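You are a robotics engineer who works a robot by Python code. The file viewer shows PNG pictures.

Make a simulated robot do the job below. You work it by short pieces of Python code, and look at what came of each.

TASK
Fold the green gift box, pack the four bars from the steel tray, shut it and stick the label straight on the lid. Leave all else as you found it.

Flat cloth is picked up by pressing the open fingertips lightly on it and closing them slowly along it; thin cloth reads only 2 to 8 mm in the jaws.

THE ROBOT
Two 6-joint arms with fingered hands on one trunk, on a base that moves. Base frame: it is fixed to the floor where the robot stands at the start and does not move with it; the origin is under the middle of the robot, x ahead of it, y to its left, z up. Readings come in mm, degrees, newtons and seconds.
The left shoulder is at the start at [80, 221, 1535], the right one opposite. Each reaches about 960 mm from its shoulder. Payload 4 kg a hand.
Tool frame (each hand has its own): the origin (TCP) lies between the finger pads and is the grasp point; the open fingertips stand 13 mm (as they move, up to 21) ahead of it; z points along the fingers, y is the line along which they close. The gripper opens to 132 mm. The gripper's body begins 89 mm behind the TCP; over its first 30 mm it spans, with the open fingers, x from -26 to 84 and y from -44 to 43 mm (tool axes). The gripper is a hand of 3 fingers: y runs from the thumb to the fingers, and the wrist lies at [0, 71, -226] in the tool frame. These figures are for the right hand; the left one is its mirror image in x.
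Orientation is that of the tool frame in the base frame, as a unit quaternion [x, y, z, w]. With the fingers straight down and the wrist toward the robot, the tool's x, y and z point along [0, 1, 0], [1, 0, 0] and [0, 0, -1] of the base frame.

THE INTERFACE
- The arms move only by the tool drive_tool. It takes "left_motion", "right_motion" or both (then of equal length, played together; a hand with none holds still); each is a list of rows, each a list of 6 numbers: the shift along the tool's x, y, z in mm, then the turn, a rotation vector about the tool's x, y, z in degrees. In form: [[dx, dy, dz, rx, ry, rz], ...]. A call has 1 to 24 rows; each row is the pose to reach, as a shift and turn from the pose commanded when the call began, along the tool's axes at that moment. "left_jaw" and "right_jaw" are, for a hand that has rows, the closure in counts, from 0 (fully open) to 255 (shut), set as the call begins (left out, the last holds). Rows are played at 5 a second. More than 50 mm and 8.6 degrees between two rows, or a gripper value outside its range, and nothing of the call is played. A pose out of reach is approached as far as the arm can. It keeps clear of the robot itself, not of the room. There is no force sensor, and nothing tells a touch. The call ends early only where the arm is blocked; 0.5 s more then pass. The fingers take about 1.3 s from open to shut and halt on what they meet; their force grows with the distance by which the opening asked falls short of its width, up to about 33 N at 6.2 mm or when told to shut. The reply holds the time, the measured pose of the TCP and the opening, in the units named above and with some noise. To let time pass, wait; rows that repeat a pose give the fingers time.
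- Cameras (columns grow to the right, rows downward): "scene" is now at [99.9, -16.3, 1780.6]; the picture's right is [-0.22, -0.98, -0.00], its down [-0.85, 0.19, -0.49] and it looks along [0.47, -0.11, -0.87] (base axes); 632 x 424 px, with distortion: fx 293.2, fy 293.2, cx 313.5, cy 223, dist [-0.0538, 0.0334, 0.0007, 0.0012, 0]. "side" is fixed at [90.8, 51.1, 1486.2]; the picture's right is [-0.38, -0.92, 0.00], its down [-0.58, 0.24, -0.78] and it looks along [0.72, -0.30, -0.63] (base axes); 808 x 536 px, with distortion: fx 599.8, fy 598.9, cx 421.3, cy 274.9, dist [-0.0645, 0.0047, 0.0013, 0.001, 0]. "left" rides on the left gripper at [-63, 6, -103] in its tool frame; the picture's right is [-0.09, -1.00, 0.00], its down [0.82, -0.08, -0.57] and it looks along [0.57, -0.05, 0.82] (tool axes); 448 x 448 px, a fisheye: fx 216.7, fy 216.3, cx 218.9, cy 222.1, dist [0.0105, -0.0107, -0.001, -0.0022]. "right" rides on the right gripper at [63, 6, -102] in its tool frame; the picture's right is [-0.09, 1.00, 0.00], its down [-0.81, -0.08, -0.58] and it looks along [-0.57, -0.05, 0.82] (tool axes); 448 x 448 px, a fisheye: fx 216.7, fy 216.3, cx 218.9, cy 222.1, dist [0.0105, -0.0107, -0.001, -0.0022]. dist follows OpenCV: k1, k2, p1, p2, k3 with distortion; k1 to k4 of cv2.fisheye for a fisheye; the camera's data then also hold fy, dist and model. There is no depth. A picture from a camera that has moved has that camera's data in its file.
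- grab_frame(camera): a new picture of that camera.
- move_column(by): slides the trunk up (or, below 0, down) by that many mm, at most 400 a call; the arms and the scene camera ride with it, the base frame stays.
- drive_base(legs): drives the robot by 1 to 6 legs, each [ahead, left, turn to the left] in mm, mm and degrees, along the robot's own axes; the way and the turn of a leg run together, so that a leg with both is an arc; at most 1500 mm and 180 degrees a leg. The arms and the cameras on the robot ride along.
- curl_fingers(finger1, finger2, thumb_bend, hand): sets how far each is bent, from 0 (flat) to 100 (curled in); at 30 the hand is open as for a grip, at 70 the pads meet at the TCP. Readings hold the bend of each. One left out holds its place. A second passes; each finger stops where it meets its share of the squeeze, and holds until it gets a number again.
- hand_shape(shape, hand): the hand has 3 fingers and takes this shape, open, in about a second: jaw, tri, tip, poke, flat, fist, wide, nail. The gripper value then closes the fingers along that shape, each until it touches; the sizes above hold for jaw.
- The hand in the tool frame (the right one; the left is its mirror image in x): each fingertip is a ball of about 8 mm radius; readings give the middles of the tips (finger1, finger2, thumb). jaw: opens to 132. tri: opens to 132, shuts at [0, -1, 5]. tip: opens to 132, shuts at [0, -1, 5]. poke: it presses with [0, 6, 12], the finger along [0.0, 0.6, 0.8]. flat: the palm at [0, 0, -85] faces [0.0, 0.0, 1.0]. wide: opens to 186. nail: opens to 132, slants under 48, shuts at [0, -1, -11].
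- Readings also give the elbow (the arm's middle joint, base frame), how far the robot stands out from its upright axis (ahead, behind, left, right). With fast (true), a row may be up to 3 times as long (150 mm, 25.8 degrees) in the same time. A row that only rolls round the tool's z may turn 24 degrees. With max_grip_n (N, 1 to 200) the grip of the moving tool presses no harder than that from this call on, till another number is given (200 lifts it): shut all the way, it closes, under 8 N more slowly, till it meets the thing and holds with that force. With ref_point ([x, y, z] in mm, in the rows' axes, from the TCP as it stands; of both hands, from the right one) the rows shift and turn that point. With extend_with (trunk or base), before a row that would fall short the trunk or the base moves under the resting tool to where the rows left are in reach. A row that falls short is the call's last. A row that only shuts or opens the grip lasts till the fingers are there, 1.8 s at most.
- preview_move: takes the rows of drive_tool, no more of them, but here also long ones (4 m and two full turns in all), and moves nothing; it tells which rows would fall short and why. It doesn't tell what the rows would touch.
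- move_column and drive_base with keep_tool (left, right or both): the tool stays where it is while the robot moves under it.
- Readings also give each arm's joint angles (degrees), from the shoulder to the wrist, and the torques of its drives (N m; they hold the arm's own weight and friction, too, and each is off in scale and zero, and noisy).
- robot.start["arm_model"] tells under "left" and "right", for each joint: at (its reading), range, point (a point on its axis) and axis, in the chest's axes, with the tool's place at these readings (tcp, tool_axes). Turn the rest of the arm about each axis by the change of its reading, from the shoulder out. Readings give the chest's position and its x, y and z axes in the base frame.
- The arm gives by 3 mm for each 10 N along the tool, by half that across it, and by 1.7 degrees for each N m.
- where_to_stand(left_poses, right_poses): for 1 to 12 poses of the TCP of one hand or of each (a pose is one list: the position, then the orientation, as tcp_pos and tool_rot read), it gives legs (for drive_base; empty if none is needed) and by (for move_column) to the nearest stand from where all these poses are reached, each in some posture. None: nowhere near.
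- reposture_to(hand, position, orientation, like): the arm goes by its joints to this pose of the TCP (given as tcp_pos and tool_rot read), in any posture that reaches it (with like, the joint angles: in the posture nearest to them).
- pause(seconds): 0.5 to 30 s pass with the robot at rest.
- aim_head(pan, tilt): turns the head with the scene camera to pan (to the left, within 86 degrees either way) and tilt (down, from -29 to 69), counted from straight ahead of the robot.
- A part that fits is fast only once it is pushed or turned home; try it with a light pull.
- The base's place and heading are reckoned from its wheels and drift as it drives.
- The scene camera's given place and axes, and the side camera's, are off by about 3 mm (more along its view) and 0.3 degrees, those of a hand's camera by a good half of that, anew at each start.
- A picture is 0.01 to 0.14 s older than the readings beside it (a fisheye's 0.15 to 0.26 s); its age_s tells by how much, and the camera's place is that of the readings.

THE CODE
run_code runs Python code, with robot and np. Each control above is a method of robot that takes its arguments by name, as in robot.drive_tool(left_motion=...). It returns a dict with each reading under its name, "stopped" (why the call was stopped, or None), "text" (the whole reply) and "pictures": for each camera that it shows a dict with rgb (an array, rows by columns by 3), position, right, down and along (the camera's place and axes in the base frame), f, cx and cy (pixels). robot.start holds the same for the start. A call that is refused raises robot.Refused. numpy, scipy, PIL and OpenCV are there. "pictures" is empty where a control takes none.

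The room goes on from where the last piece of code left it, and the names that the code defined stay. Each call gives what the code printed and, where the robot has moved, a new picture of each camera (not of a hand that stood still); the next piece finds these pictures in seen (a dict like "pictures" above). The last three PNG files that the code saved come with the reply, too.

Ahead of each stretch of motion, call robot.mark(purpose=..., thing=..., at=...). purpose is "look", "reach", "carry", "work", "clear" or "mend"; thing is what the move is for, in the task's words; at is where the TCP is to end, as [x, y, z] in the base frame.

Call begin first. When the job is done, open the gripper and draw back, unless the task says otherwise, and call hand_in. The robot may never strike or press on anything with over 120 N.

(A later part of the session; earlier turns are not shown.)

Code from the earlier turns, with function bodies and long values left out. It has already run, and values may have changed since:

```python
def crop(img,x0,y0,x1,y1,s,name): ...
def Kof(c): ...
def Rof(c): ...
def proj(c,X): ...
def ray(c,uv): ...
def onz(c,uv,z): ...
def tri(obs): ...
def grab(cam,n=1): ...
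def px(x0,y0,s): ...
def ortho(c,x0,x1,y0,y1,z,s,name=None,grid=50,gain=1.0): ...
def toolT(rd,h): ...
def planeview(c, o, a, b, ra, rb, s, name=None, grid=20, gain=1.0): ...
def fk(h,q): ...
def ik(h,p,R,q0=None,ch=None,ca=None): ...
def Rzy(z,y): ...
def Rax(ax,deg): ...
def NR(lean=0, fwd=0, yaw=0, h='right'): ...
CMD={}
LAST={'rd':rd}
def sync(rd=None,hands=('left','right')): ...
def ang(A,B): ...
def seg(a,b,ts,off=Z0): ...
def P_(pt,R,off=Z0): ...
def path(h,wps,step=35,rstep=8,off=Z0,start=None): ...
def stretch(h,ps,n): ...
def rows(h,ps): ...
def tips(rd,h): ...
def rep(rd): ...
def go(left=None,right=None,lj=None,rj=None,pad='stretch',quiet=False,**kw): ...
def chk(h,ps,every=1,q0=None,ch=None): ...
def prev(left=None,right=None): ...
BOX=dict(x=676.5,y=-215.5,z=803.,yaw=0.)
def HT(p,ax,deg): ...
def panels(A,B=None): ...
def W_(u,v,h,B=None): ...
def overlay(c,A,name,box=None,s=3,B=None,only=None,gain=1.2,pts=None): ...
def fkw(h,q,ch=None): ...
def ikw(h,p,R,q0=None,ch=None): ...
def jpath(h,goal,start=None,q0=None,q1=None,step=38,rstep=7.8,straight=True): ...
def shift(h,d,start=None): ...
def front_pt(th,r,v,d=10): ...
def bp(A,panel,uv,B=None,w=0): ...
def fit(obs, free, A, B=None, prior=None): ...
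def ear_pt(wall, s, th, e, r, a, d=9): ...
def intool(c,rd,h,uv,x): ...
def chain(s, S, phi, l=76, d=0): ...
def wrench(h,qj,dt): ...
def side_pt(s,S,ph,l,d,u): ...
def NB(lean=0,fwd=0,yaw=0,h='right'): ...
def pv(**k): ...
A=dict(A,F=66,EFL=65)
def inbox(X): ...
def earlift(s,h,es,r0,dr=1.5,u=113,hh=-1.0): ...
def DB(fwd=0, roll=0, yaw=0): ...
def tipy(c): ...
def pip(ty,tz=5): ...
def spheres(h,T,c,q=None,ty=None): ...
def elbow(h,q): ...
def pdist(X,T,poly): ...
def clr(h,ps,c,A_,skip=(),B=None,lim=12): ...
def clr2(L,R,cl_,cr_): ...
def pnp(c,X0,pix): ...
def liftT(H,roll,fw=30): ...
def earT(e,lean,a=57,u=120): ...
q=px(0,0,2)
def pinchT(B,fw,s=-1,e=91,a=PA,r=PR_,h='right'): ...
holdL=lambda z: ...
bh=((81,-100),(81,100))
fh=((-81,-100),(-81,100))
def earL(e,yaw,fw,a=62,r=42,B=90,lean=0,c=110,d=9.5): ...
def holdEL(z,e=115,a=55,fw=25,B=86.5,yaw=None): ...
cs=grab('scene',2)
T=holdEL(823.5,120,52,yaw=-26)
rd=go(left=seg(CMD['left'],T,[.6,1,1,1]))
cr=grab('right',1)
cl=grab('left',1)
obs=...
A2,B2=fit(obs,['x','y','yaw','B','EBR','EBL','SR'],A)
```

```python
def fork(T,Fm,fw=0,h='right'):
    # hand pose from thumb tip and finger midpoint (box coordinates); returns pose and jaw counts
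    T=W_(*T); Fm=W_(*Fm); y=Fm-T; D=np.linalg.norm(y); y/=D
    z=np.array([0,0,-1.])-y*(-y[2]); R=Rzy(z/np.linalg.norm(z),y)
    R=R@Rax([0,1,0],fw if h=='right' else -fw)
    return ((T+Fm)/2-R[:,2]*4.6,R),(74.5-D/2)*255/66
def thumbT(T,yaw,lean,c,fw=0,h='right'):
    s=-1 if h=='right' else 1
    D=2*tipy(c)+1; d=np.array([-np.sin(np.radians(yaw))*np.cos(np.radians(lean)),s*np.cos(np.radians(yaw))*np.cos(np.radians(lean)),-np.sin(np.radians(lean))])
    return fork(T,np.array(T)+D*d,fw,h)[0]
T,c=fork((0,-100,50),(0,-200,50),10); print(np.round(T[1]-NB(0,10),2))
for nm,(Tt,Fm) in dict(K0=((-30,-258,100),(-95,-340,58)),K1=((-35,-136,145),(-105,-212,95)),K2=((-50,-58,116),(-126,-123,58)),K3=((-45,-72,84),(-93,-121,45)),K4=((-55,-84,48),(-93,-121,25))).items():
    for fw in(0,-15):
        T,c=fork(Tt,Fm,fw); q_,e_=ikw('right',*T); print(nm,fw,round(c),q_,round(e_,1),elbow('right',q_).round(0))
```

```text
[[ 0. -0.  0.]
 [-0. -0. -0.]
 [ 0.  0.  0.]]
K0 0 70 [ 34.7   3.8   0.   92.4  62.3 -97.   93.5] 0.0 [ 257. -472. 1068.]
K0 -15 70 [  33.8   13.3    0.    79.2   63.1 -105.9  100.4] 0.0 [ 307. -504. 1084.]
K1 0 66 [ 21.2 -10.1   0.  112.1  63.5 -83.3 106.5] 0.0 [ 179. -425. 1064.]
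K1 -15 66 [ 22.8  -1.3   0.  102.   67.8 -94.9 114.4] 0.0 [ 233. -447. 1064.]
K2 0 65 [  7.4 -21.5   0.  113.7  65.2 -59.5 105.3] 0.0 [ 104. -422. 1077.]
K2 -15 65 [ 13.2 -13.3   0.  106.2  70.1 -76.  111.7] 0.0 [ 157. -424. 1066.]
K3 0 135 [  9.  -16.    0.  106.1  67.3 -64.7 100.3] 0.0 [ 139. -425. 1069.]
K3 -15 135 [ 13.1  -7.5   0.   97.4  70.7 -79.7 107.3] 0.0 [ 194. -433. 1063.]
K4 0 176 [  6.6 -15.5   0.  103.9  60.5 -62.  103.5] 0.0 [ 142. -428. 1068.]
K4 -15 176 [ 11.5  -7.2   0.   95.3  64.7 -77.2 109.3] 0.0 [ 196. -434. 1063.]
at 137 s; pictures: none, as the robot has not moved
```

```python
def sp(S,ph,l,u,d=9.5,s=-1):
    v,h=chain(s,S,ph,l,d); return np.array([u,v,h-1.5])
C0=70
# S, phi, l, u, yaw, lean, F
KF=[(37.5,12,62,-20,28,24,64),(46,14,60,-23,33,24,64),(55,17,60,-27,38,25,64),(64,20,60,-31,43,26,64),(73,22,60,-36,48,27,64),(82,24,60,-41,53,29,64),(90,28,60,-46,57,31,64),(90,42,62,-51,60,33,64),(90,56,62,-53,62,34,64),(90,68,60,-46,63,33,64),(90,76,58,-28,64,29,71),(90,85,56,-12,66,25,79),(90,100,55,-4,67,20,84),(90,118,56,0,68,16,86),(90,136,58,2,69,11,86)]
def kfT(k,fw=-12,c=C0): return thumbT(sp(k[0],k[1],k[2],k[3]),k[4],k[5],c,fw)
def kfA(k): return dict(A,SR=k[0],PR=k[1]/2,IR=k[1]/2,F=k[6],EFR=max(68,min(90,k[0]+14)),EBR=max(84,min(90,k[0]+30)),B=88)
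Ps=[kfT(k) for k in KF]
qq=LAST['rd']['right_joint angles']
for k,T in zip(KF,Ps):
    qq,e_=ikw('right',*T,q0=qq); S,N=spheres('right',T,C0); PP=panels(kfA(k))
    d={n:(pdist(S[:,:3],*PP[n])-S[:,3]-1.5) for n in('F','EFR','SR','IR','DR','L')}
    print(k[:2],'th',inbox(S[16,:3]).round(0)[0],'f1',inbox(S[0,:3]).round(0)[0],'f2',inbox(S[8,:3]).round(0)[0],qq.round(0),round(e_,1),{n:(round(float(x.min()),1),N[x.argmin()]) for n,x in d.items() if x.min()<10})
clr2([CMD['left']],Ps,230,C0)
```

```text
(37.5, 12) th [ -20. -242.   92.] f1 [ -57. -337.   45.] f2 [ -79. -328.   49.] [  31.   17.    0.   72.   63. -109.   92.] 0.0 {'IR': (-4.1, 'th1')}
(46, 14) th [ -23. -224.  108.] f1 [ -68. -315.   61.] f2 [ -89. -304.   65.] [  30.   12.    0.   82.   65. -106.   99.] 0.0 {'IR': (-2.2, 'th1')}
(55, 17) th [ -27. -203.  124.] f1 [ -80. -289.   74.] f2 [-100. -276.   79.] [  29.    6.    0.   91.   67. -102.  105.] 0.0 {'IR': (0.3, 'th1')}
(64, 20) th [ -31. -179.  135.] f1 [ -90. -260.   84.] f2 [-109. -245.   88.] [ 28.   1.   0.  99.  68. -96. 109.] 0.0 {'IR': (0.4, 'th0')}
(73, 22) th [ -36. -154.  142.] f1 [-102. -229.   89.] f2 [-119. -213.   93.] [ 25.  -5.   0. 105.  68. -90. 113.] 0.0 {'IR': (-0.1, 'th0')}
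(82, 24) th [ -41. -129.  144.] f1 [-111. -197.   88.] f2 [-127. -180.   92.] [ 23. -11.   0. 110.  68. -82. 114.] 0.0 {'IR': (-0.5, 'th0')}
(90, 28) th [ -46. -105.  142.] f1 [-119. -166.   82.] f2 [-134. -148.   87.] [ 19. -16.   0. 113.  69. -73. 114.] 0.0 {'IR': (-0.9, 'th0')}
(90, 42) th [-51. -89. 137.] f1 [-125. -145.   74.] f2 [-139. -126.   78.] [ 16. -20.   0. 114.  71. -67. 112.] 0.0 {'IR': (-1.4, 'th0')}
(90, 56) th [-53. -77. 127.] f1 [-128. -130.   62.] f2 [-142. -110.   66.] [ 13. -22.   0. 113.  72. -61. 110.] 0.0 {'F': (7.1, 'f10'), 'EFR': (7.1, 'f10'), 'IR': (-1.7, 'th0')}
(90, 68) th [-46. -70. 115.] f1 [-123. -122.   52.] f2 [-136. -103.   56.] [ 10. -22.   0. 111.  71. -57. 111.] 0.0 {'F': (5.6, 'f10'), 'EFR': (5.7, 'f10'), 'IR': (-1.9, 'th0')}
(90, 76) th [-28. -68. 107.] f1 [-110. -121.   50.] f2 [-122. -101.   55.] [  7. -19.   0. 110.  64. -54. 119.] 0.0 {'F': (1.4, 'f10'), 'EFR': (1.8, 'f10'), 'IR': (-2.0, 'th0')}
(90, 85) th [-12. -66.  97.] f1 [ -99. -118.   48.] f2 [-111.  -97.   52.] [  3. -16.   0. 109.  56. -52. 127.] 0.0 {'F': (-0.9, 'f10'), 'EFR': (0.8, 'f10'), 'SR': (9.0, 'f10'), 'IR': (-2.1, 'th0')}
(90, 100) th [ -4. -65.  82.] f1 [ -96. -116.   42.] f2 [-106.  -95.   46.] [  1. -14.   0. 108.  48. -52. 135.] 0.0 {'F': (0.7, 'f10'), 'EFR': (2.9, 'f10'), 'SR': (6.8, 'f10'), 'IR': (-2.0, 'th0')}
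(90, 118) th [ -0. -66.  64.] f1 [ -95. -117.   30.] f2 [-105.  -96.   35.] [ -1. -12.   0. 105.  43. -53. 139.] 0.0 {'F': (2.3, 'f10'), 'EFR': (4.0, 'f10'), 'SR': (5.8, 'f10'), 'IR': (-1.8, 'th0')}
(90, 136) th [  2. -72.  46.] f1 [ -96. -123.   22.] f2 [-105. -101.   27.] [ -2. -10.   0. 103.  38. -55. 144.] 0.0 {'F': (4.1, 'f10'), 'EFR': (4.2, 'f10'), 'SR': (4.6, 'f10'), 'IR': (-1.4, 'th0')}
hands (103.9, 11, 'palm', 'th0')
at 137 s; pictures: none, as the robot has not moved
```

```python
KF=[(37.5,12,62,-20,28,24,64),(46,14,60,-23,34,24,64),(55,17,60,-26,40,25,64),(64,20,60,-29,46,26,64),(73,22,60,-32,52,26,64),(82,24,60,-36,58,27,64),(90,28,60,-40,63,28,64),(90,42,62,-43,67,30,64),(90,56,62,-43,70,31,64),(90,68,60,-35,72,31,64),(90,76,58,-19,73,27,71),(90,85,56,-5,74,23,79),(90,100,55,2,74,18,84),(90,118,56,6,74,14,86),(90,136,58,9,74,10,86)]
FW=[-8,-9,-11,-13,-16,-19,-22,-24,-24,-24,-22,-20,-18,-15,-12]
Ps=[kfT(k,f) for k,f in zip(KF,FW)]
def show(KF,Ps,c=C0):
    qq=LAST['rd']['right_joint angles']
    for k,T in zip(KF,Ps):
        qq,e_=ikw('right',*T,q0=qq); S,N=spheres('right',T,c); PP=panels(kfA(k))
        d={n:(pdist(S[:,:3],*PP[n])-S[:,3]-1.5) for n in('F','EFR','SR','IR','DR','L')}
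        print(k[:2],'th',inbox(S[16,:3]).round(0)[0],'f1',inbox(S[0,:3]).round(0)[0],'f2',inbox(S[8,:3]).round(0)[0],qq.round(0),round(e_,1),{n:(round(float(x.min()),1),N[x.argmin()]) for n,x in d.items() if x.min()<8})
show(KF,Ps)
A.update(SR=37.5,PR=6,IR=6,EBR=90,B=88)
K0=thumbT(sp(37.5,12,66,-20,d=22),28,24,C0,-8)
Ra=path('right',[(CMD['right'][0]-CMD['right'][1][:,2]*10+[0,0,2],NB(0,23)),(W_(14,-122,100),NB(0,20)),],step=30)
Rb=path('right',[(W_(-5,-175,140),NB(3,12,-6)),(W_(-28,-265,140),NB(10,2,-18)),thumbT((-20,-262,124),26,20,C0,-6),K0],start=Ra[-1],step=38)
print(len(Ra),len(Rb),np.round(K0[1]-NB(24,-8,-28),2)); chk('right',Ra+Rb); clr('right',Ra,[230,200,170,170][:len(Ra)],A); clr('right',Rb,C0,A); pv(right=Ra+Rb+Ps)
```

```text
(37.5, 12) th [ -20. -242.   92.] f1 [ -57. -337.   45.] f2 [ -79. -327.   48.] [  31.   15.    0.   76.   63. -107.   90.] 0.0 {'IR': (-4.5, 'th1')}
(46, 14) th [ -23. -224.  108.] f1 [ -70. -315.   61.] f2 [ -91. -303.   65.] [  31.    9.    0.   85.   65. -103.   98.] 0.0 {'IR': (-2.5, 'th1')}
(55, 17) th [ -26. -203.  124.] f1 [ -82. -287.   75.] f2 [-101. -274.   79.] [ 29.   5.   0.  93.  67. -99. 105.] 0.0 {'IR': (0.2, 'th1')}
(64, 20) th [ -29. -179.  135.] f1 [ -93. -256.   84.] f2 [-110. -241.   89.] [ 28.  -0.   0. 100.  67. -94. 111.] 0.0 {'IR': (0.3, 'th0')}
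(73, 22) th [ -32. -154.  142.] f1 [-103. -224.   90.] f2 [-120. -208.   96.] [ 25.  -4.   0. 105.  67. -89. 117.] 0.0 {'IR': (-0.1, 'th0')}
(82, 24) th [ -36. -129.  144.] f1 [-113. -191.   90.] f2 [-128. -173.   97.] [ 22.  -9.   0. 108.  67. -83. 121.] 0.0 {'IR': (-0.5, 'th0')}
(90, 28) th [ -40. -105.  142.] f1 [-121. -158.   86.] f2 [-135. -140.   94.] [ 19. -13.   0. 110.  68. -76. 124.] 0.0 {'IR': (-1.0, 'th0')}
(90, 42) th [-43. -89. 137.] f1 [-126. -136.   77.] f2 [-139. -118.   85.] [ 17. -16.   0. 111.  71. -70. 123.] 0.0 {'F': (7.6, 'f10'), 'IR': (-1.4, 'th0')}
(90, 56) th [-43. -77. 127.] f1 [-127. -119.   65.] f2 [-139. -100.   73.] [ 14. -19.   0. 110.  72. -63. 121.] 0.0 {'F': (3.6, 'f10'), 'EFR': (4.5, 'f10'), 'IR': (-1.8, 'th0')}
(90, 68) th [-35. -70. 115.] f1 [-121. -109.   53.] f2 [-132.  -90.   62.] [ 11. -19.   0. 108.  72. -58. 121.] 0.0 {'F': (2.8, 'f10'), 'EFR': (5.6, 'f11'), 'IR': (-2.0, 'th0')}
(90, 76) th [-19. -68. 107.] f1 [-109. -107.   52.] f2 [-120.  -87.   60.] [  7. -17.   0. 109.  64. -54. 129.] 0.0 {'F': (0.4, 'f10'), 'EFR': (4.9, 'f12'), 'IR': (-2.0, 'th0')}
(90, 85) th [ -5. -66.  97.] f1 [-100. -105.   50.] f2 [-109.  -84.   58.] [  3. -15.   0. 108.  55. -51. 137.] 0.0 {'F': (-0.8, 'f10'), 'EFR': (6.4, 'f12'), 'IR': (-2.0, 'th0')}
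(90, 100) th [  2. -65.  82.] f1 [ -96. -105.   44.] f2 [-105.  -83.   51.] [  0. -13.   0. 107.  46. -52. 144.] 0.0 {'F': (1.1, 'f10'), 'IR': (-2.0, 'th0')}
(90, 118) th [  6. -66.  64.] f1 [ -95. -107.   34.] f2 [-103.  -85.   40.] [ -2. -11.   0. 105.  39. -51. 149.] 0.0 {'F': (1.9, 'f10'), 'IR': (-1.8, 'th0')}
(90, 136) th [  9. -72.  46.] f1 [ -94. -114.   24.] f2 [-101.  -92.   29.] [ -4.  -9.   0. 103.  32. -52. 153.] 0.0 {'F': (1.4, 'f10'), 'EFR': (3.5, 'f15'), 'SR': (4.7, 'f15'), 'IR': (-1.4, 'th0')}
3 9 [[ 0.   0.1 -0. ]
 [ 0.1 -0.   0. ]
 [ 0.  -0.   0. ]]
right 12 rows; worst 0.0 qmin [  -3.3    0.9    0.    73.1   42.3 -110.6   74. ] qmax [ 32.4  15.9   0.  104.9  62.8 -79.2  95.3] end [  32.4   15.9    0.    73.1   62.8 -107.1   88.6]
right clear {'EBR': (-7.6, 0, 'f21')}
right clear {'IR': (6.5, 7, 'th0')}
every row is in reach
at 137 s; pictures: scene, side
```

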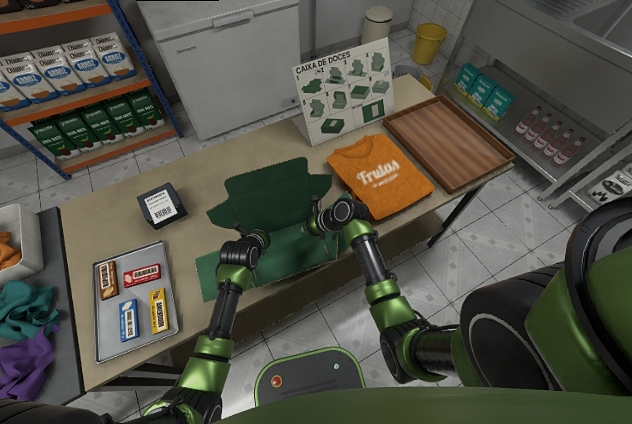

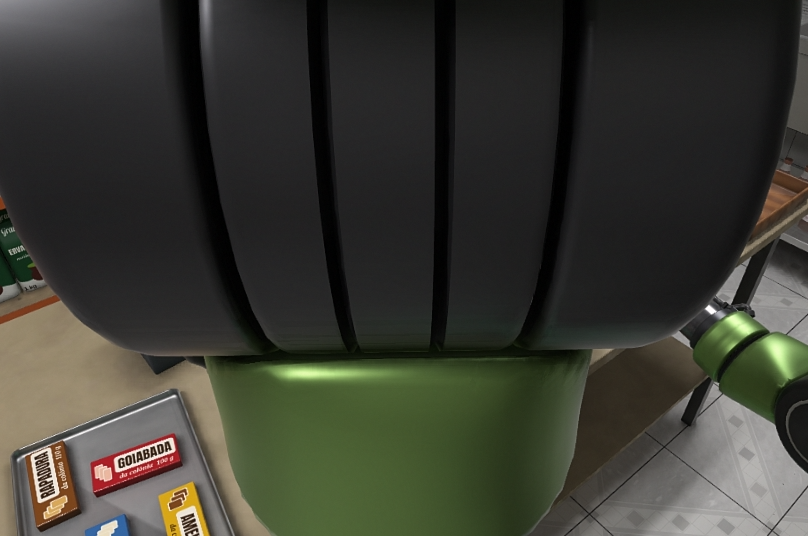

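```python
Ra=path('right',[(CMD['right'][0]-CMD['right'][1][:,2]*8+[0,-5,2],NB(0,23)),(W_(16,-124,100),NB(0,20)),],step=30)
Rb=path('right',[(W_(-5,-175,142),NB(3,12,-6)),(W_(-28,-265,143),NB(10,2,-18)),thumbT((-20,-264,127),26,20,C0,-6),K0],start=Ra[-1],step=38)
clr('right',Ra+Rb,[220,160,110]+[C0]*len(Rb),A)
T=(np.array([*CMD['left'][0][:2],813.5]),CMD['left'][1])
robot.mark(purpose='work',thing='hold the green gift box and its back wall',at=[float(x) for x in T[0]])
rd=go(left=seg(CMD['left'],T,[.5,1]))
robot.mark(purpose='reach',thing='right side panel of the green gift box',at=[float(x) for x in K0[0]])
rd=go(right=Ra+Rb,rj=C0)
cr=grab('right',2); cl=grab('left',2); cs=grab('scene',2); overlay(cr,A,'a.png',s=2,gain=1.3); overlay(cl,A,'b.png',s=2,gain=1.5); overlay(cs,A,'c.png',box=(170,120,410,330),s=4)
```

```text
Traceback (most recent call last):
  File "code84", line 3, in <module>
    clr('right',Ra+Rb,[220,160,110]+[C0]*len(Rb),A)
    ~~~^^^^^^^^^^^^^^^^^^^^^^^^^^^^^^^^^^^^^^^^^^^^
  File "code58", line 28, in clr
    S,N=spheres(h,T,c[i] if np.ndim(c) else c); a=A_[i] if isinstance(A_,list) else A_
                    ~^^^
IndexError: list index out of range
at 137 s; pictures: none, as the robot has not moved
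```

```python
clr('right',Ra+Rb,([220,160,110]+[C0]*30)[:len(Ra+Rb)],A)
T=(np.array([*CMD['left'][0][:2],813.5]),CMD['left'][1])
robot.mark(purpose='work',thing='hold the green gift box and its back wall',at=[float(x) for x in T[0]])
rd=go(left=seg(CMD['left'],T,[.5,1]))
robot.mark(purpose='reach',thing='right side panel of the green gift box',at=[float(x) for x in K0[0]])
rd=go(right=Ra+Rb,rj=C0)
cr=grab('right',2); cl=grab('left',2); cs=grab('scene',2); overlay(cr,A,'a.png',s=2,gain=1.3); overlay(cl,A,'b.png',s=2,gain=1.5); overlay(cs,A,'c.png',box=(170,120,410,330),s=4)
```

```text
right clear {'EBR': (-7.3, 0, 'f20'), 'IR': (7.0, 11, 'th0')}
t 138.3 stopped None chest [127.9, -216.0, 1440.9]
left tcp [ 658.3 -122.5  818.6] err [0.3 2.  5.1] aerr [0.9 0.4 0.1] w 12.9 q [-20.6, -3.9, 0.0, 93.7, 7.7, -45.0, 132.2]
   tips [[660.7, -102.5, 820.2], [636.0, -105.8, 811.5], [652.3, -116.7, 821.6]] local [[-12.5, 15.3, 4.4], [11.5, 26.2, 3.0], [0.3, 8.2, -3.3]] tq [-2.09, 5.28, -0.6, 3.13, 1.82, 0.42, 0.96]
right tcp [ 674.9 -337.7  837.6] err [ 0.6 -4.8  2.7] aerr [ 0.2 -0.5 -0.8] w 0.7 q [-3.7, -0.4, 0.0, 92.9, 42.1, -73.1, 75.7]
   tips [[688.2, -348.2, 837.9], [665.3, -345.4, 830.5], [675.6, -333.2, 834.6]] local [[11.7, 11.2, 5.0], [-12.0, 7.2, 2.3], [-0.4, -4.4, 3.1]] tq [-3.88, 6.83, -0.69, 4.61, 1.54, -1.11, 0.06]
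t 141.7 stopped None chest [129.4, -215.3, 1440.0]
left tcp [ 659.3 -122.5  819. ] err [1.3 2.  5.5] aerr [1.  0.3 0. ] w 12.8 q [-20.7, -3.8, 0.0, 93.6, 7.6, -44.9, 132.2]
   tips [[661.7, -102.5, 820.6], [637.0, -105.7, 811.8], [652.9, -117.2, 822.7]] local [[-12.5, 15.3, 4.4], [11.5, 26.2, 3.0], [0.6, 8.0, -4.2]] tq [-0.88, 3.96, -0.52, 2.43, 1.69, 0.19, 1.04]
right tcp [ 633.3 -541.4  870.2] err [-0.4 -2.8 -0.9] aerr [ 0.3 -0.1 -0.2] w 96.2 q [32.9, 15.7, 0.0, 73.2, 63.0, -107.2, 88.3]
   tips [[627.5, -590.2, 839.8], [603.8, -583.2, 844.3], [650.7, -491.3, 889.8]] local [[12.4, 56.1, 6.3], [-12.6, 55.7, 5.0], [-0.5, -56.4, 4.1]] tq [-1.19, 14.17, -0.55, 5.97, 0.73, -0.1, -0.12]
at 142 s; pictures: scene, right, side, a.png, b.png, c.png
```

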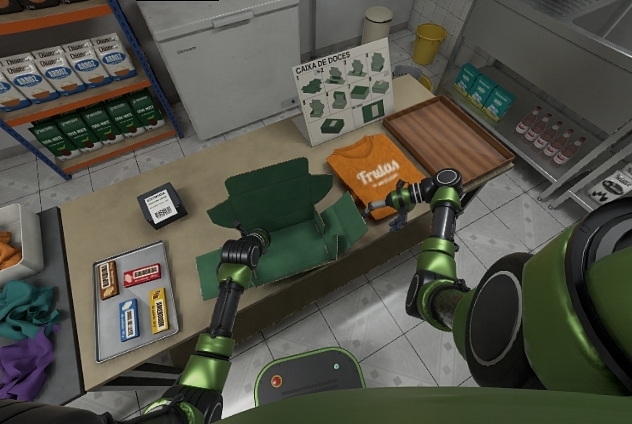

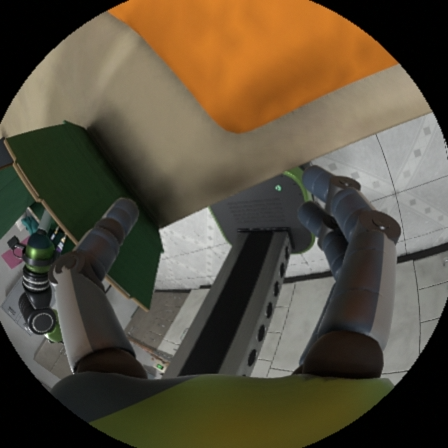

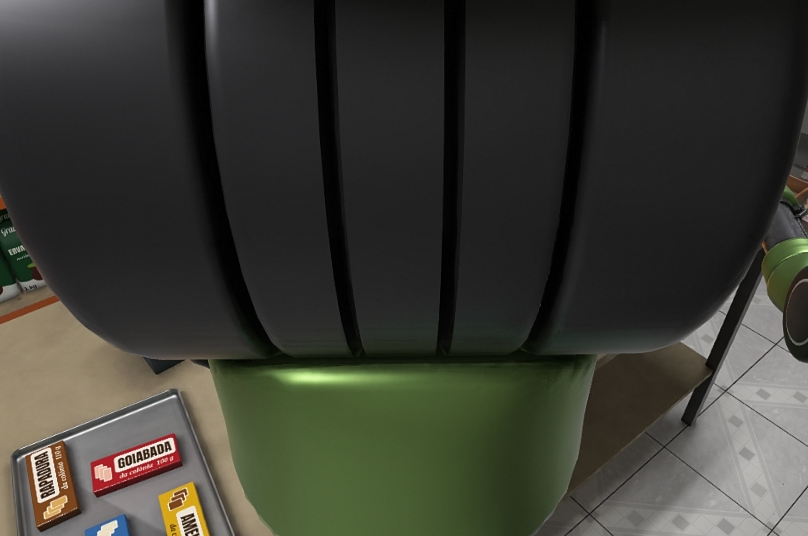

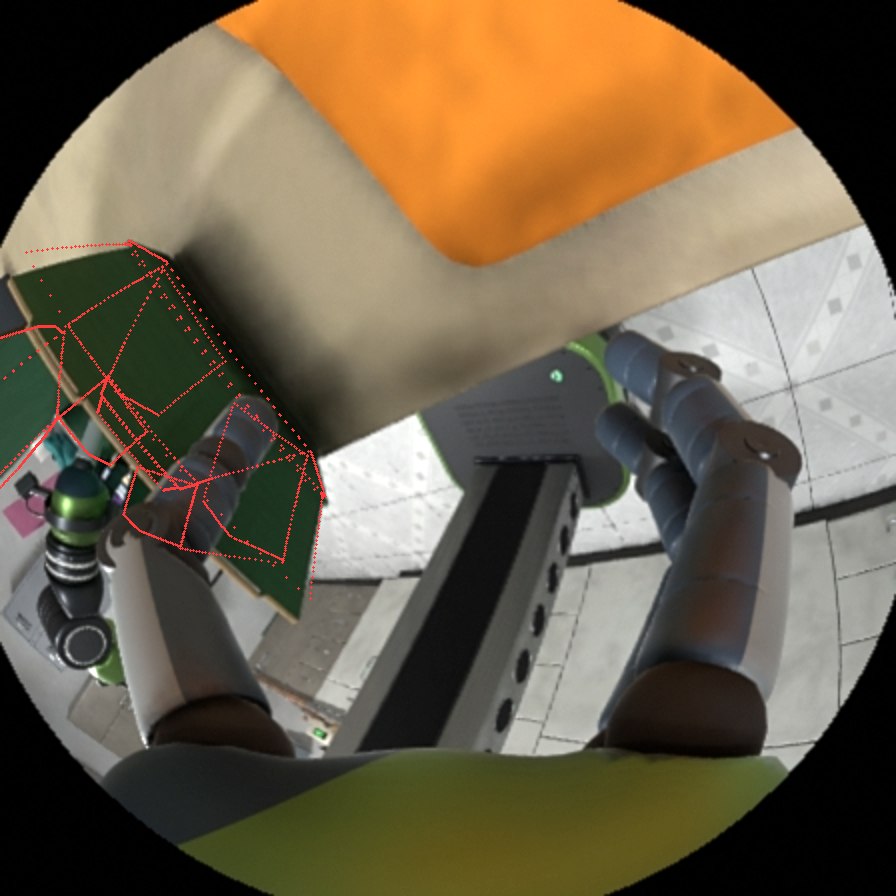

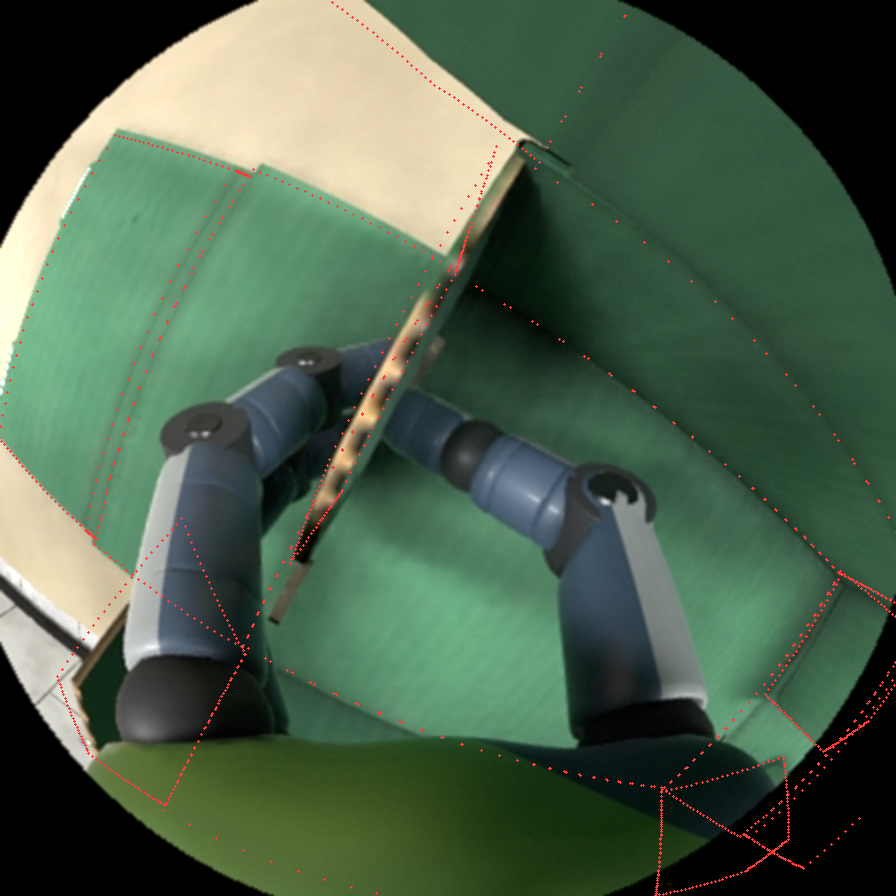

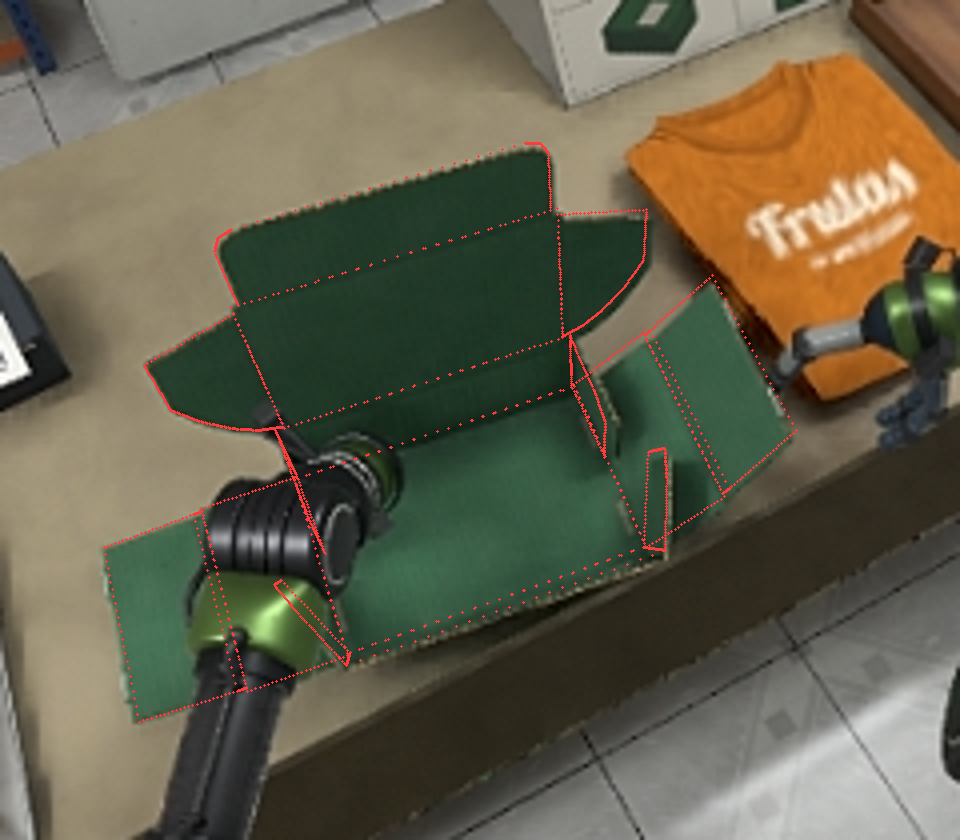

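```python
BOX['y']-=2
Ps=[kfT(k,f) for k,f in zip(KF,FW)]
R1=path('right',Ps[1:10],step=30,rstep=8.3); print(len(R1))
robot.mark(purpose='work',thing='fold the right side wall of the green gift box',at=[float(x) for x in R1[-1][0]])
rd=go(right=R1)
A.update(kfA(KF[9]))
cr=grab('right',2); cl=grab('left',2); cs=grab('scene',2); overlay(cr,A,'a.png',s=2,gain=1.3); overlay(cl,A,'b.png',s=2,gain=1.5); overlay(cs,A,'c.png',box=(170,120,410,330),s=4)
```

```text
12
t 144.7 stopped None chest [128.9, -215.1, 1440.0]
left tcp [ 660.4 -124.3  819.9] err [2.4 0.2 6.4] aerr [ 0.9 -0.1 -0.2] w 12.6 q [-20.7, -3.7, 0.0, 93.4, 7.8, -44.7, 132.0]
   tips [[662.9, -104.3, 821.5], [638.2, -107.5, 812.6], [655.7, -119.3, 822.7]] local [[-12.5, 15.3, 4.4], [11.5, 26.2, 3.0], [-0.2, 6.8, -2.9]] tq [0.11, 2.77, -0.88, 2.79, 1.15, -0.4, 1.08]
right tcp [ 566.2 -333.6  894.2] err [-0.2  0.2  2. ] aerr [ 0.3 -0.3 -0.2] w 89.6 q [12.0, -19.2, 0.0, 108.7, 72.3, -58.1, 120.4]
   tips [[535.3, -358.4, 858.6], [523.1, -339.8, 868.6], [607.0, -311.8, 916.4]] local [[12.4, 51.5, 5.7], [-11.8, 48.8, 5.6], [0.3, -51.0, 5.4]] tq [-1.57, 3.85, -0.38, 5.27, 0.48, -0.06, -0.02]
at 145 s; pictures: scene, right, side, a.png, b.png, c.png
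```

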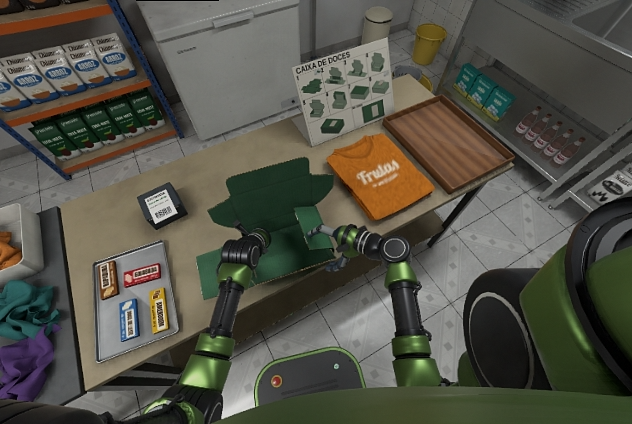

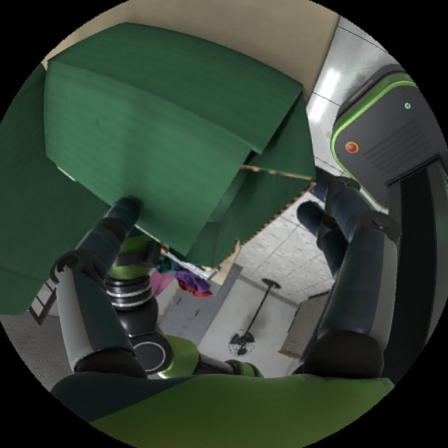

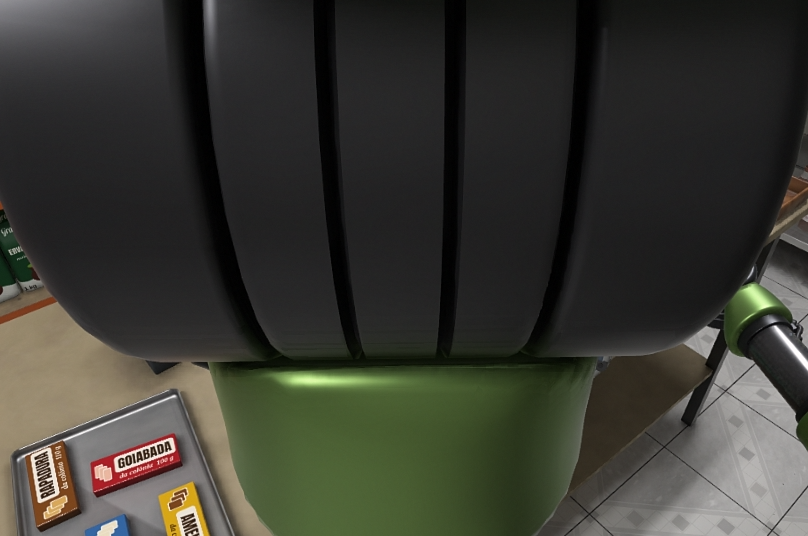

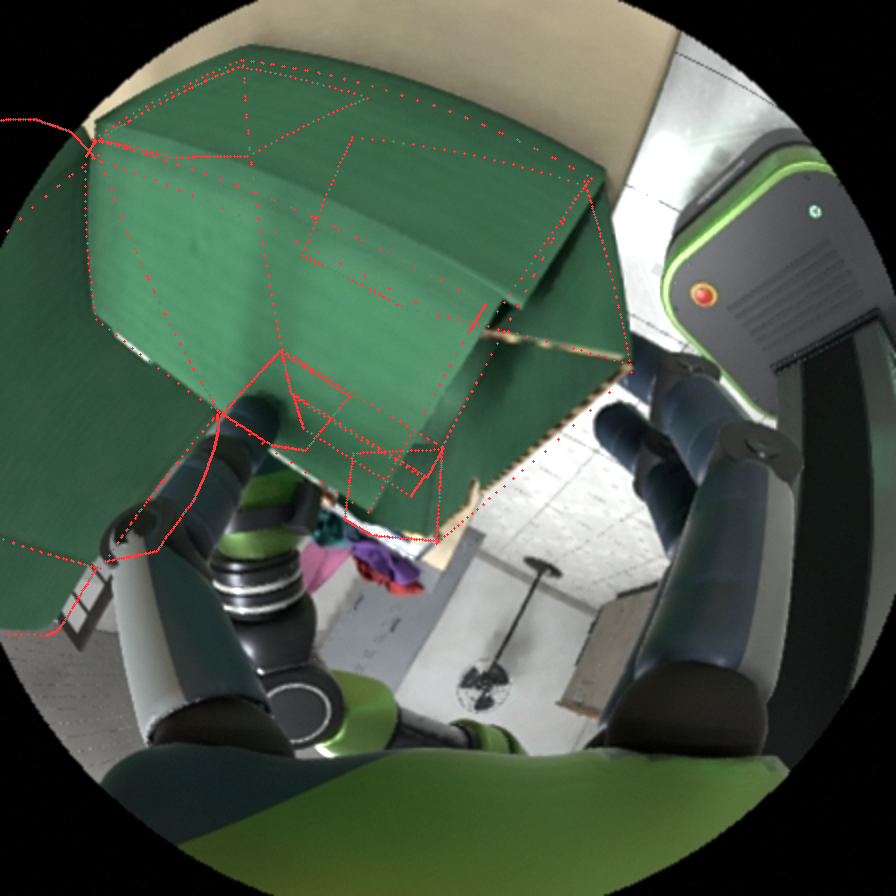

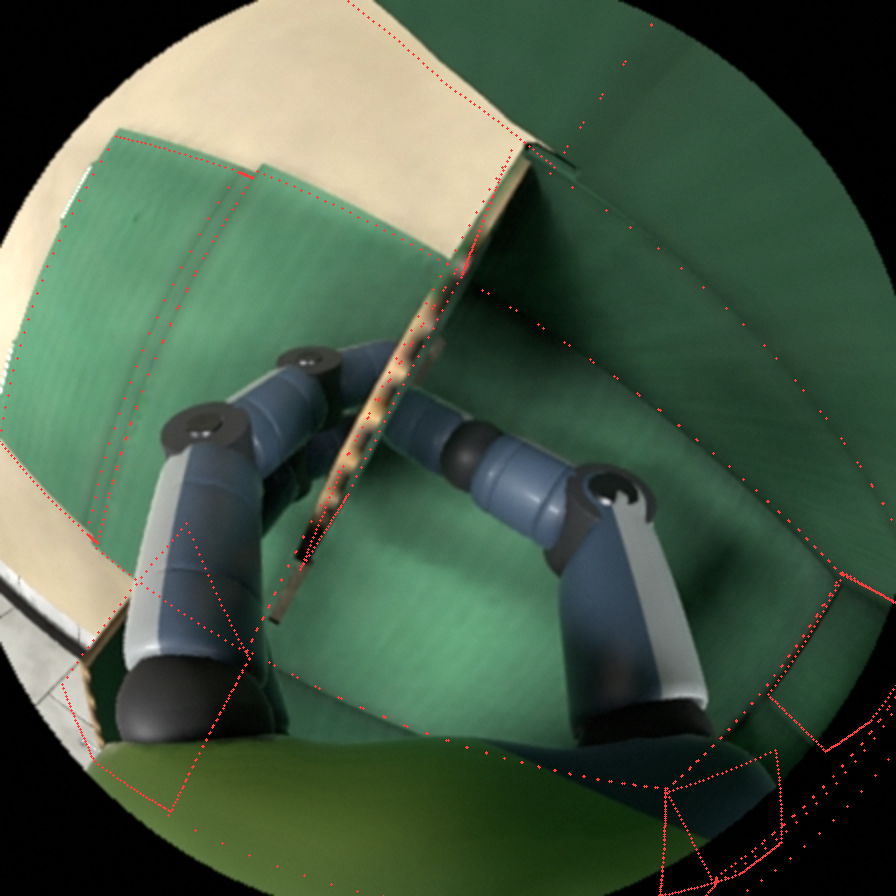

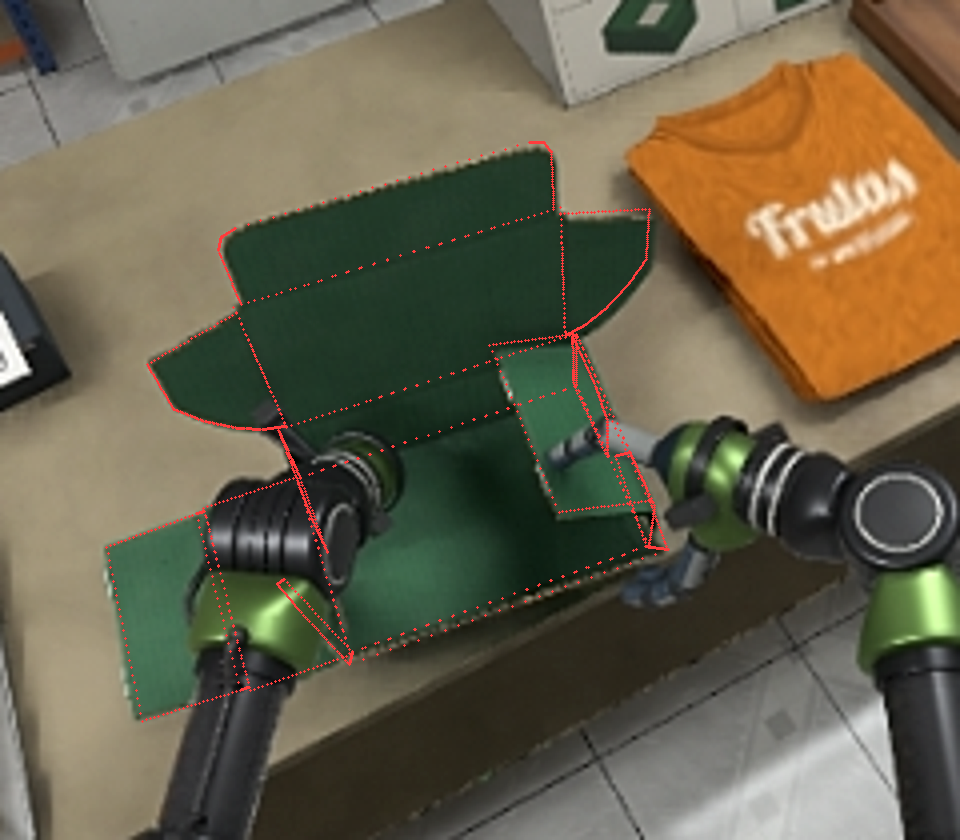

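```python
overlay(cr,None,'a.png',box=(200,60,360,270),s=6,gain=2); overlay(cr,None,'b.png',box=(20,20,160,200),s=6,gain=2)
print([inbox(t).round(1) for t in tips(LAST['rd'],'right')])
```

```text
[array([[-116.6, -107.5,   56.6]]), array([[-126.1,  -87.4,   66.6]]), array([[-39.2, -71.3, 114.4]])]
at 145 s; pictures: a.png, b.png
```

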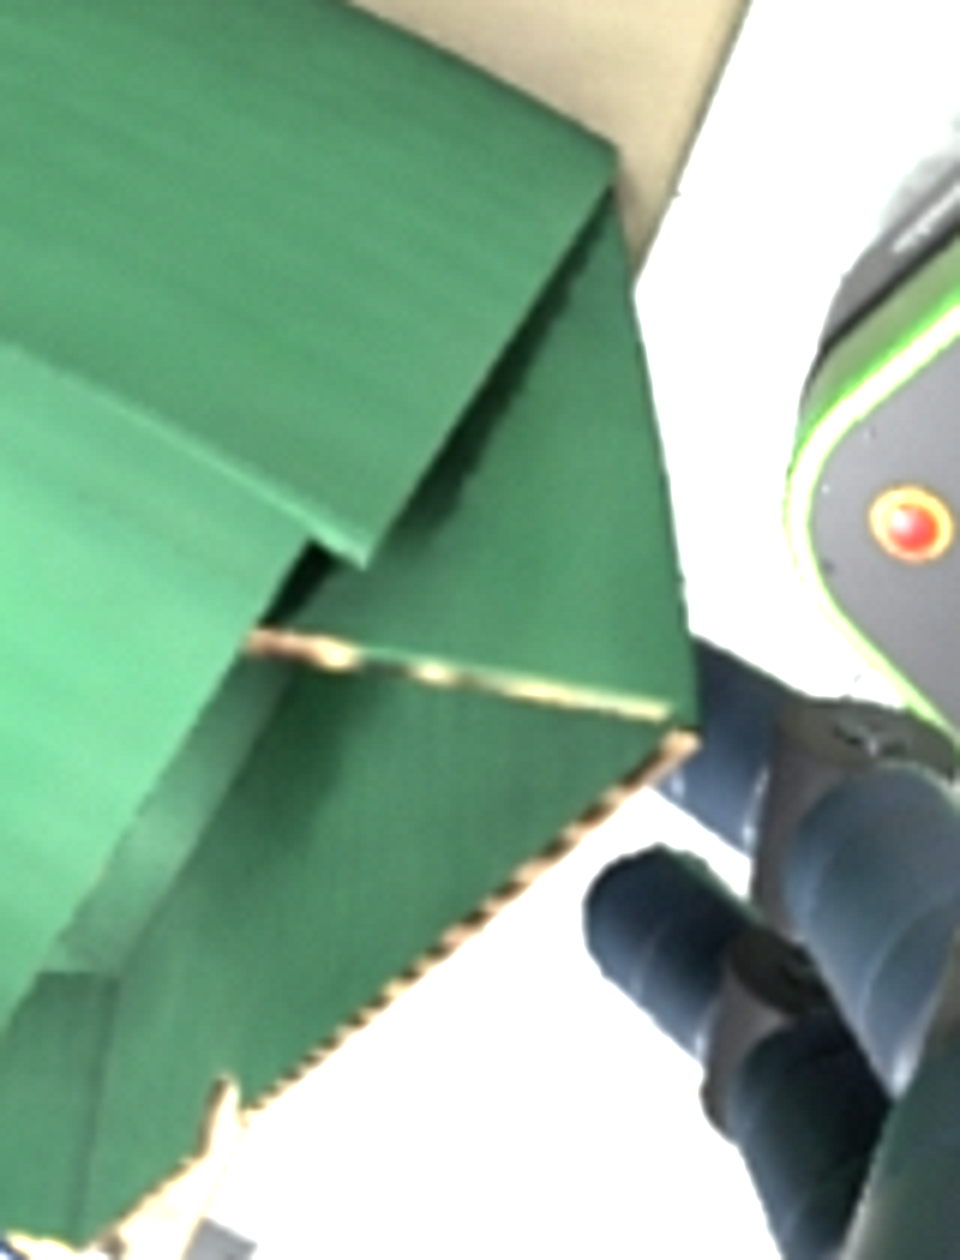

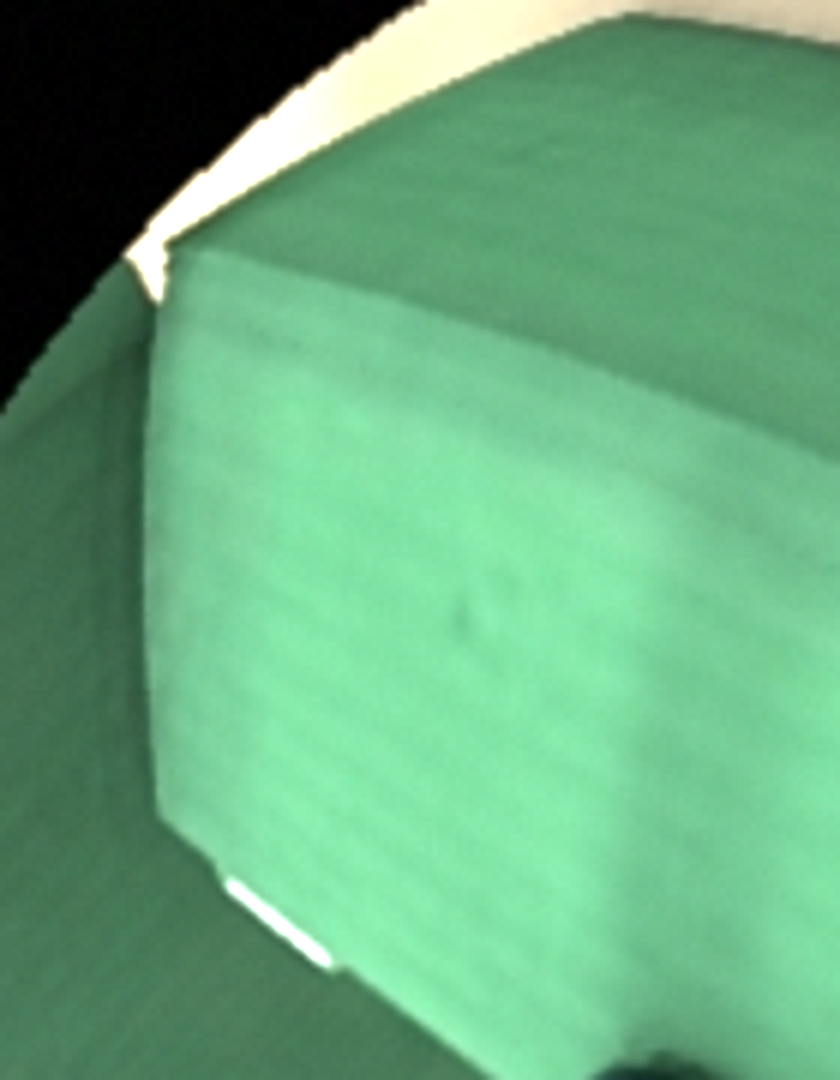

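```python
CE=88
def kf2(ph,l,F,yaw,lean,fw,S=90):
    T=thumbT(sp(S,ph,l,0),yaw,lean,CE,fw); f1=inbox(T[0]+T[1]@[12.2,51.3,5.5])[0]
    u=-82.5-(f1[2]+1.5)/np.tan(np.radians(F))-9.5/np.sin(np.radians(F))
    T=thumbT(sp(S,ph,l,u-f1[0]),yaw,lean,CE,fw)
    print(ph,F,'th',inbox(T[0]+T[1]@[0,-51.3,5])[0].round(0),'f1',inbox(T[0]+T[1]@[12.2,51.3,5.5])[0].round(0)); return T
R2=[kf2(*k) for k in((69,60,70,72,31,-24),(71,60,75,73,30,-23),(74,59,80,73,29,-22),(80,58,84,74,26,-21),(89,57,86,74,22,-20),(100,56,86,74,17,-18))]
chk('right',R2)
T=(np.array([*CMD['left'][0][:2],811.5]),CMD['left'][1])
robot.mark(purpose='work',thing='right the front wall and fold the inner side wall of the green gift box',at=[float(x) for x in R2[-1][0]])
rd=go(right=R2,left=[T],pad='hold')
A.update(F=86,PR=50,IR=50)
cr=grab('right',2); cl=grab('left',2); cs=grab('scene',2); overlay(cr,A,'a.png',s=2,gain=1.3); overlay(cl,A,'b.png',s=2,gain=1.5); overlay(cs,A,'c.png',box=(170,120,410,330),s=4)
print([inbox(t).round(1) for t in tips(LAST['rd'],'right')])
```

```text
69 70 th [-36. -69. 114.] f1 [-114. -106.   57.]
71 75 th [-29. -68. 112.] f1 [-108. -104.   56.]
74 80 th [-22. -68. 109.] f1 [-102. -104.   55.]
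80 84 th [-14. -66. 103.] f1 [ -98. -102.   53.]
89 86 th [ -9. -64.  93.] f1 [ -96. -101.   51.]
100 86 th [ -6. -64.  82.] f1 [ -95. -102.   48.]
right 6 rows; worst 0.0 qmin [  0.3 -18.3   0.  107.5  44.8 -57.7 121.3] qmax [ 11.2 -12.6   0.  108.3  71.5 -51.2 145.5] end [  0.3 -12.6   0.  107.5  44.8 -52.6 145.5]
t 146.9 stopped None chest [127.9, -215.0, 1440.6]
left tcp [ 660.3 -124.4  819.8] err [2.3 0.1 8.3] aerr [ 1.  -0.2 -0.3] w 12.6 q [-20.8, -3.7, 0.0, 93.3, 7.7, -44.5, 132.1]
   tips [[662.8, -104.4, 821.4], [638.2, -107.5, 812.4], [655.7, -119.4, 822.6]] local [[-12.5, 15.3, 4.4], [11.5, 26.2, 3.0], [-0.2, 6.8, -2.9]] tq [0.95, 1.59, -0.6, 0.06, 1.57, -0.74, 1.22]
right tcp [ 593.4 -322.3  874.9] err [-0.4 -0.6  1.2] aerr [ 0.1 -0.5  0.1] w 94.8 q [0.4, -13.5, 0.0, 108.6, 45.2, -52.3, 145.0]
   tips [[552.0, -352.0, 850.3], [540.0, -332.4, 856.3], [642.4, -298.9, 887.8]] local [[12.3, 55.0, 4.9], [-11.4, 56.0, 5.6], [0.0, -55.6, 4.3]] tq [-0.71, 6.47, -0.51, 5.19, -0.11, 0.49, -0.17]
[array([[ -99.2, -103.4,   48.3]]), array([[-108.3,  -82.3,   54.3]]), array([[ -2.3, -63.4,  85.8]])]
at 147 s; pictures: scene, right, side, a.png, b.png, c.png
```

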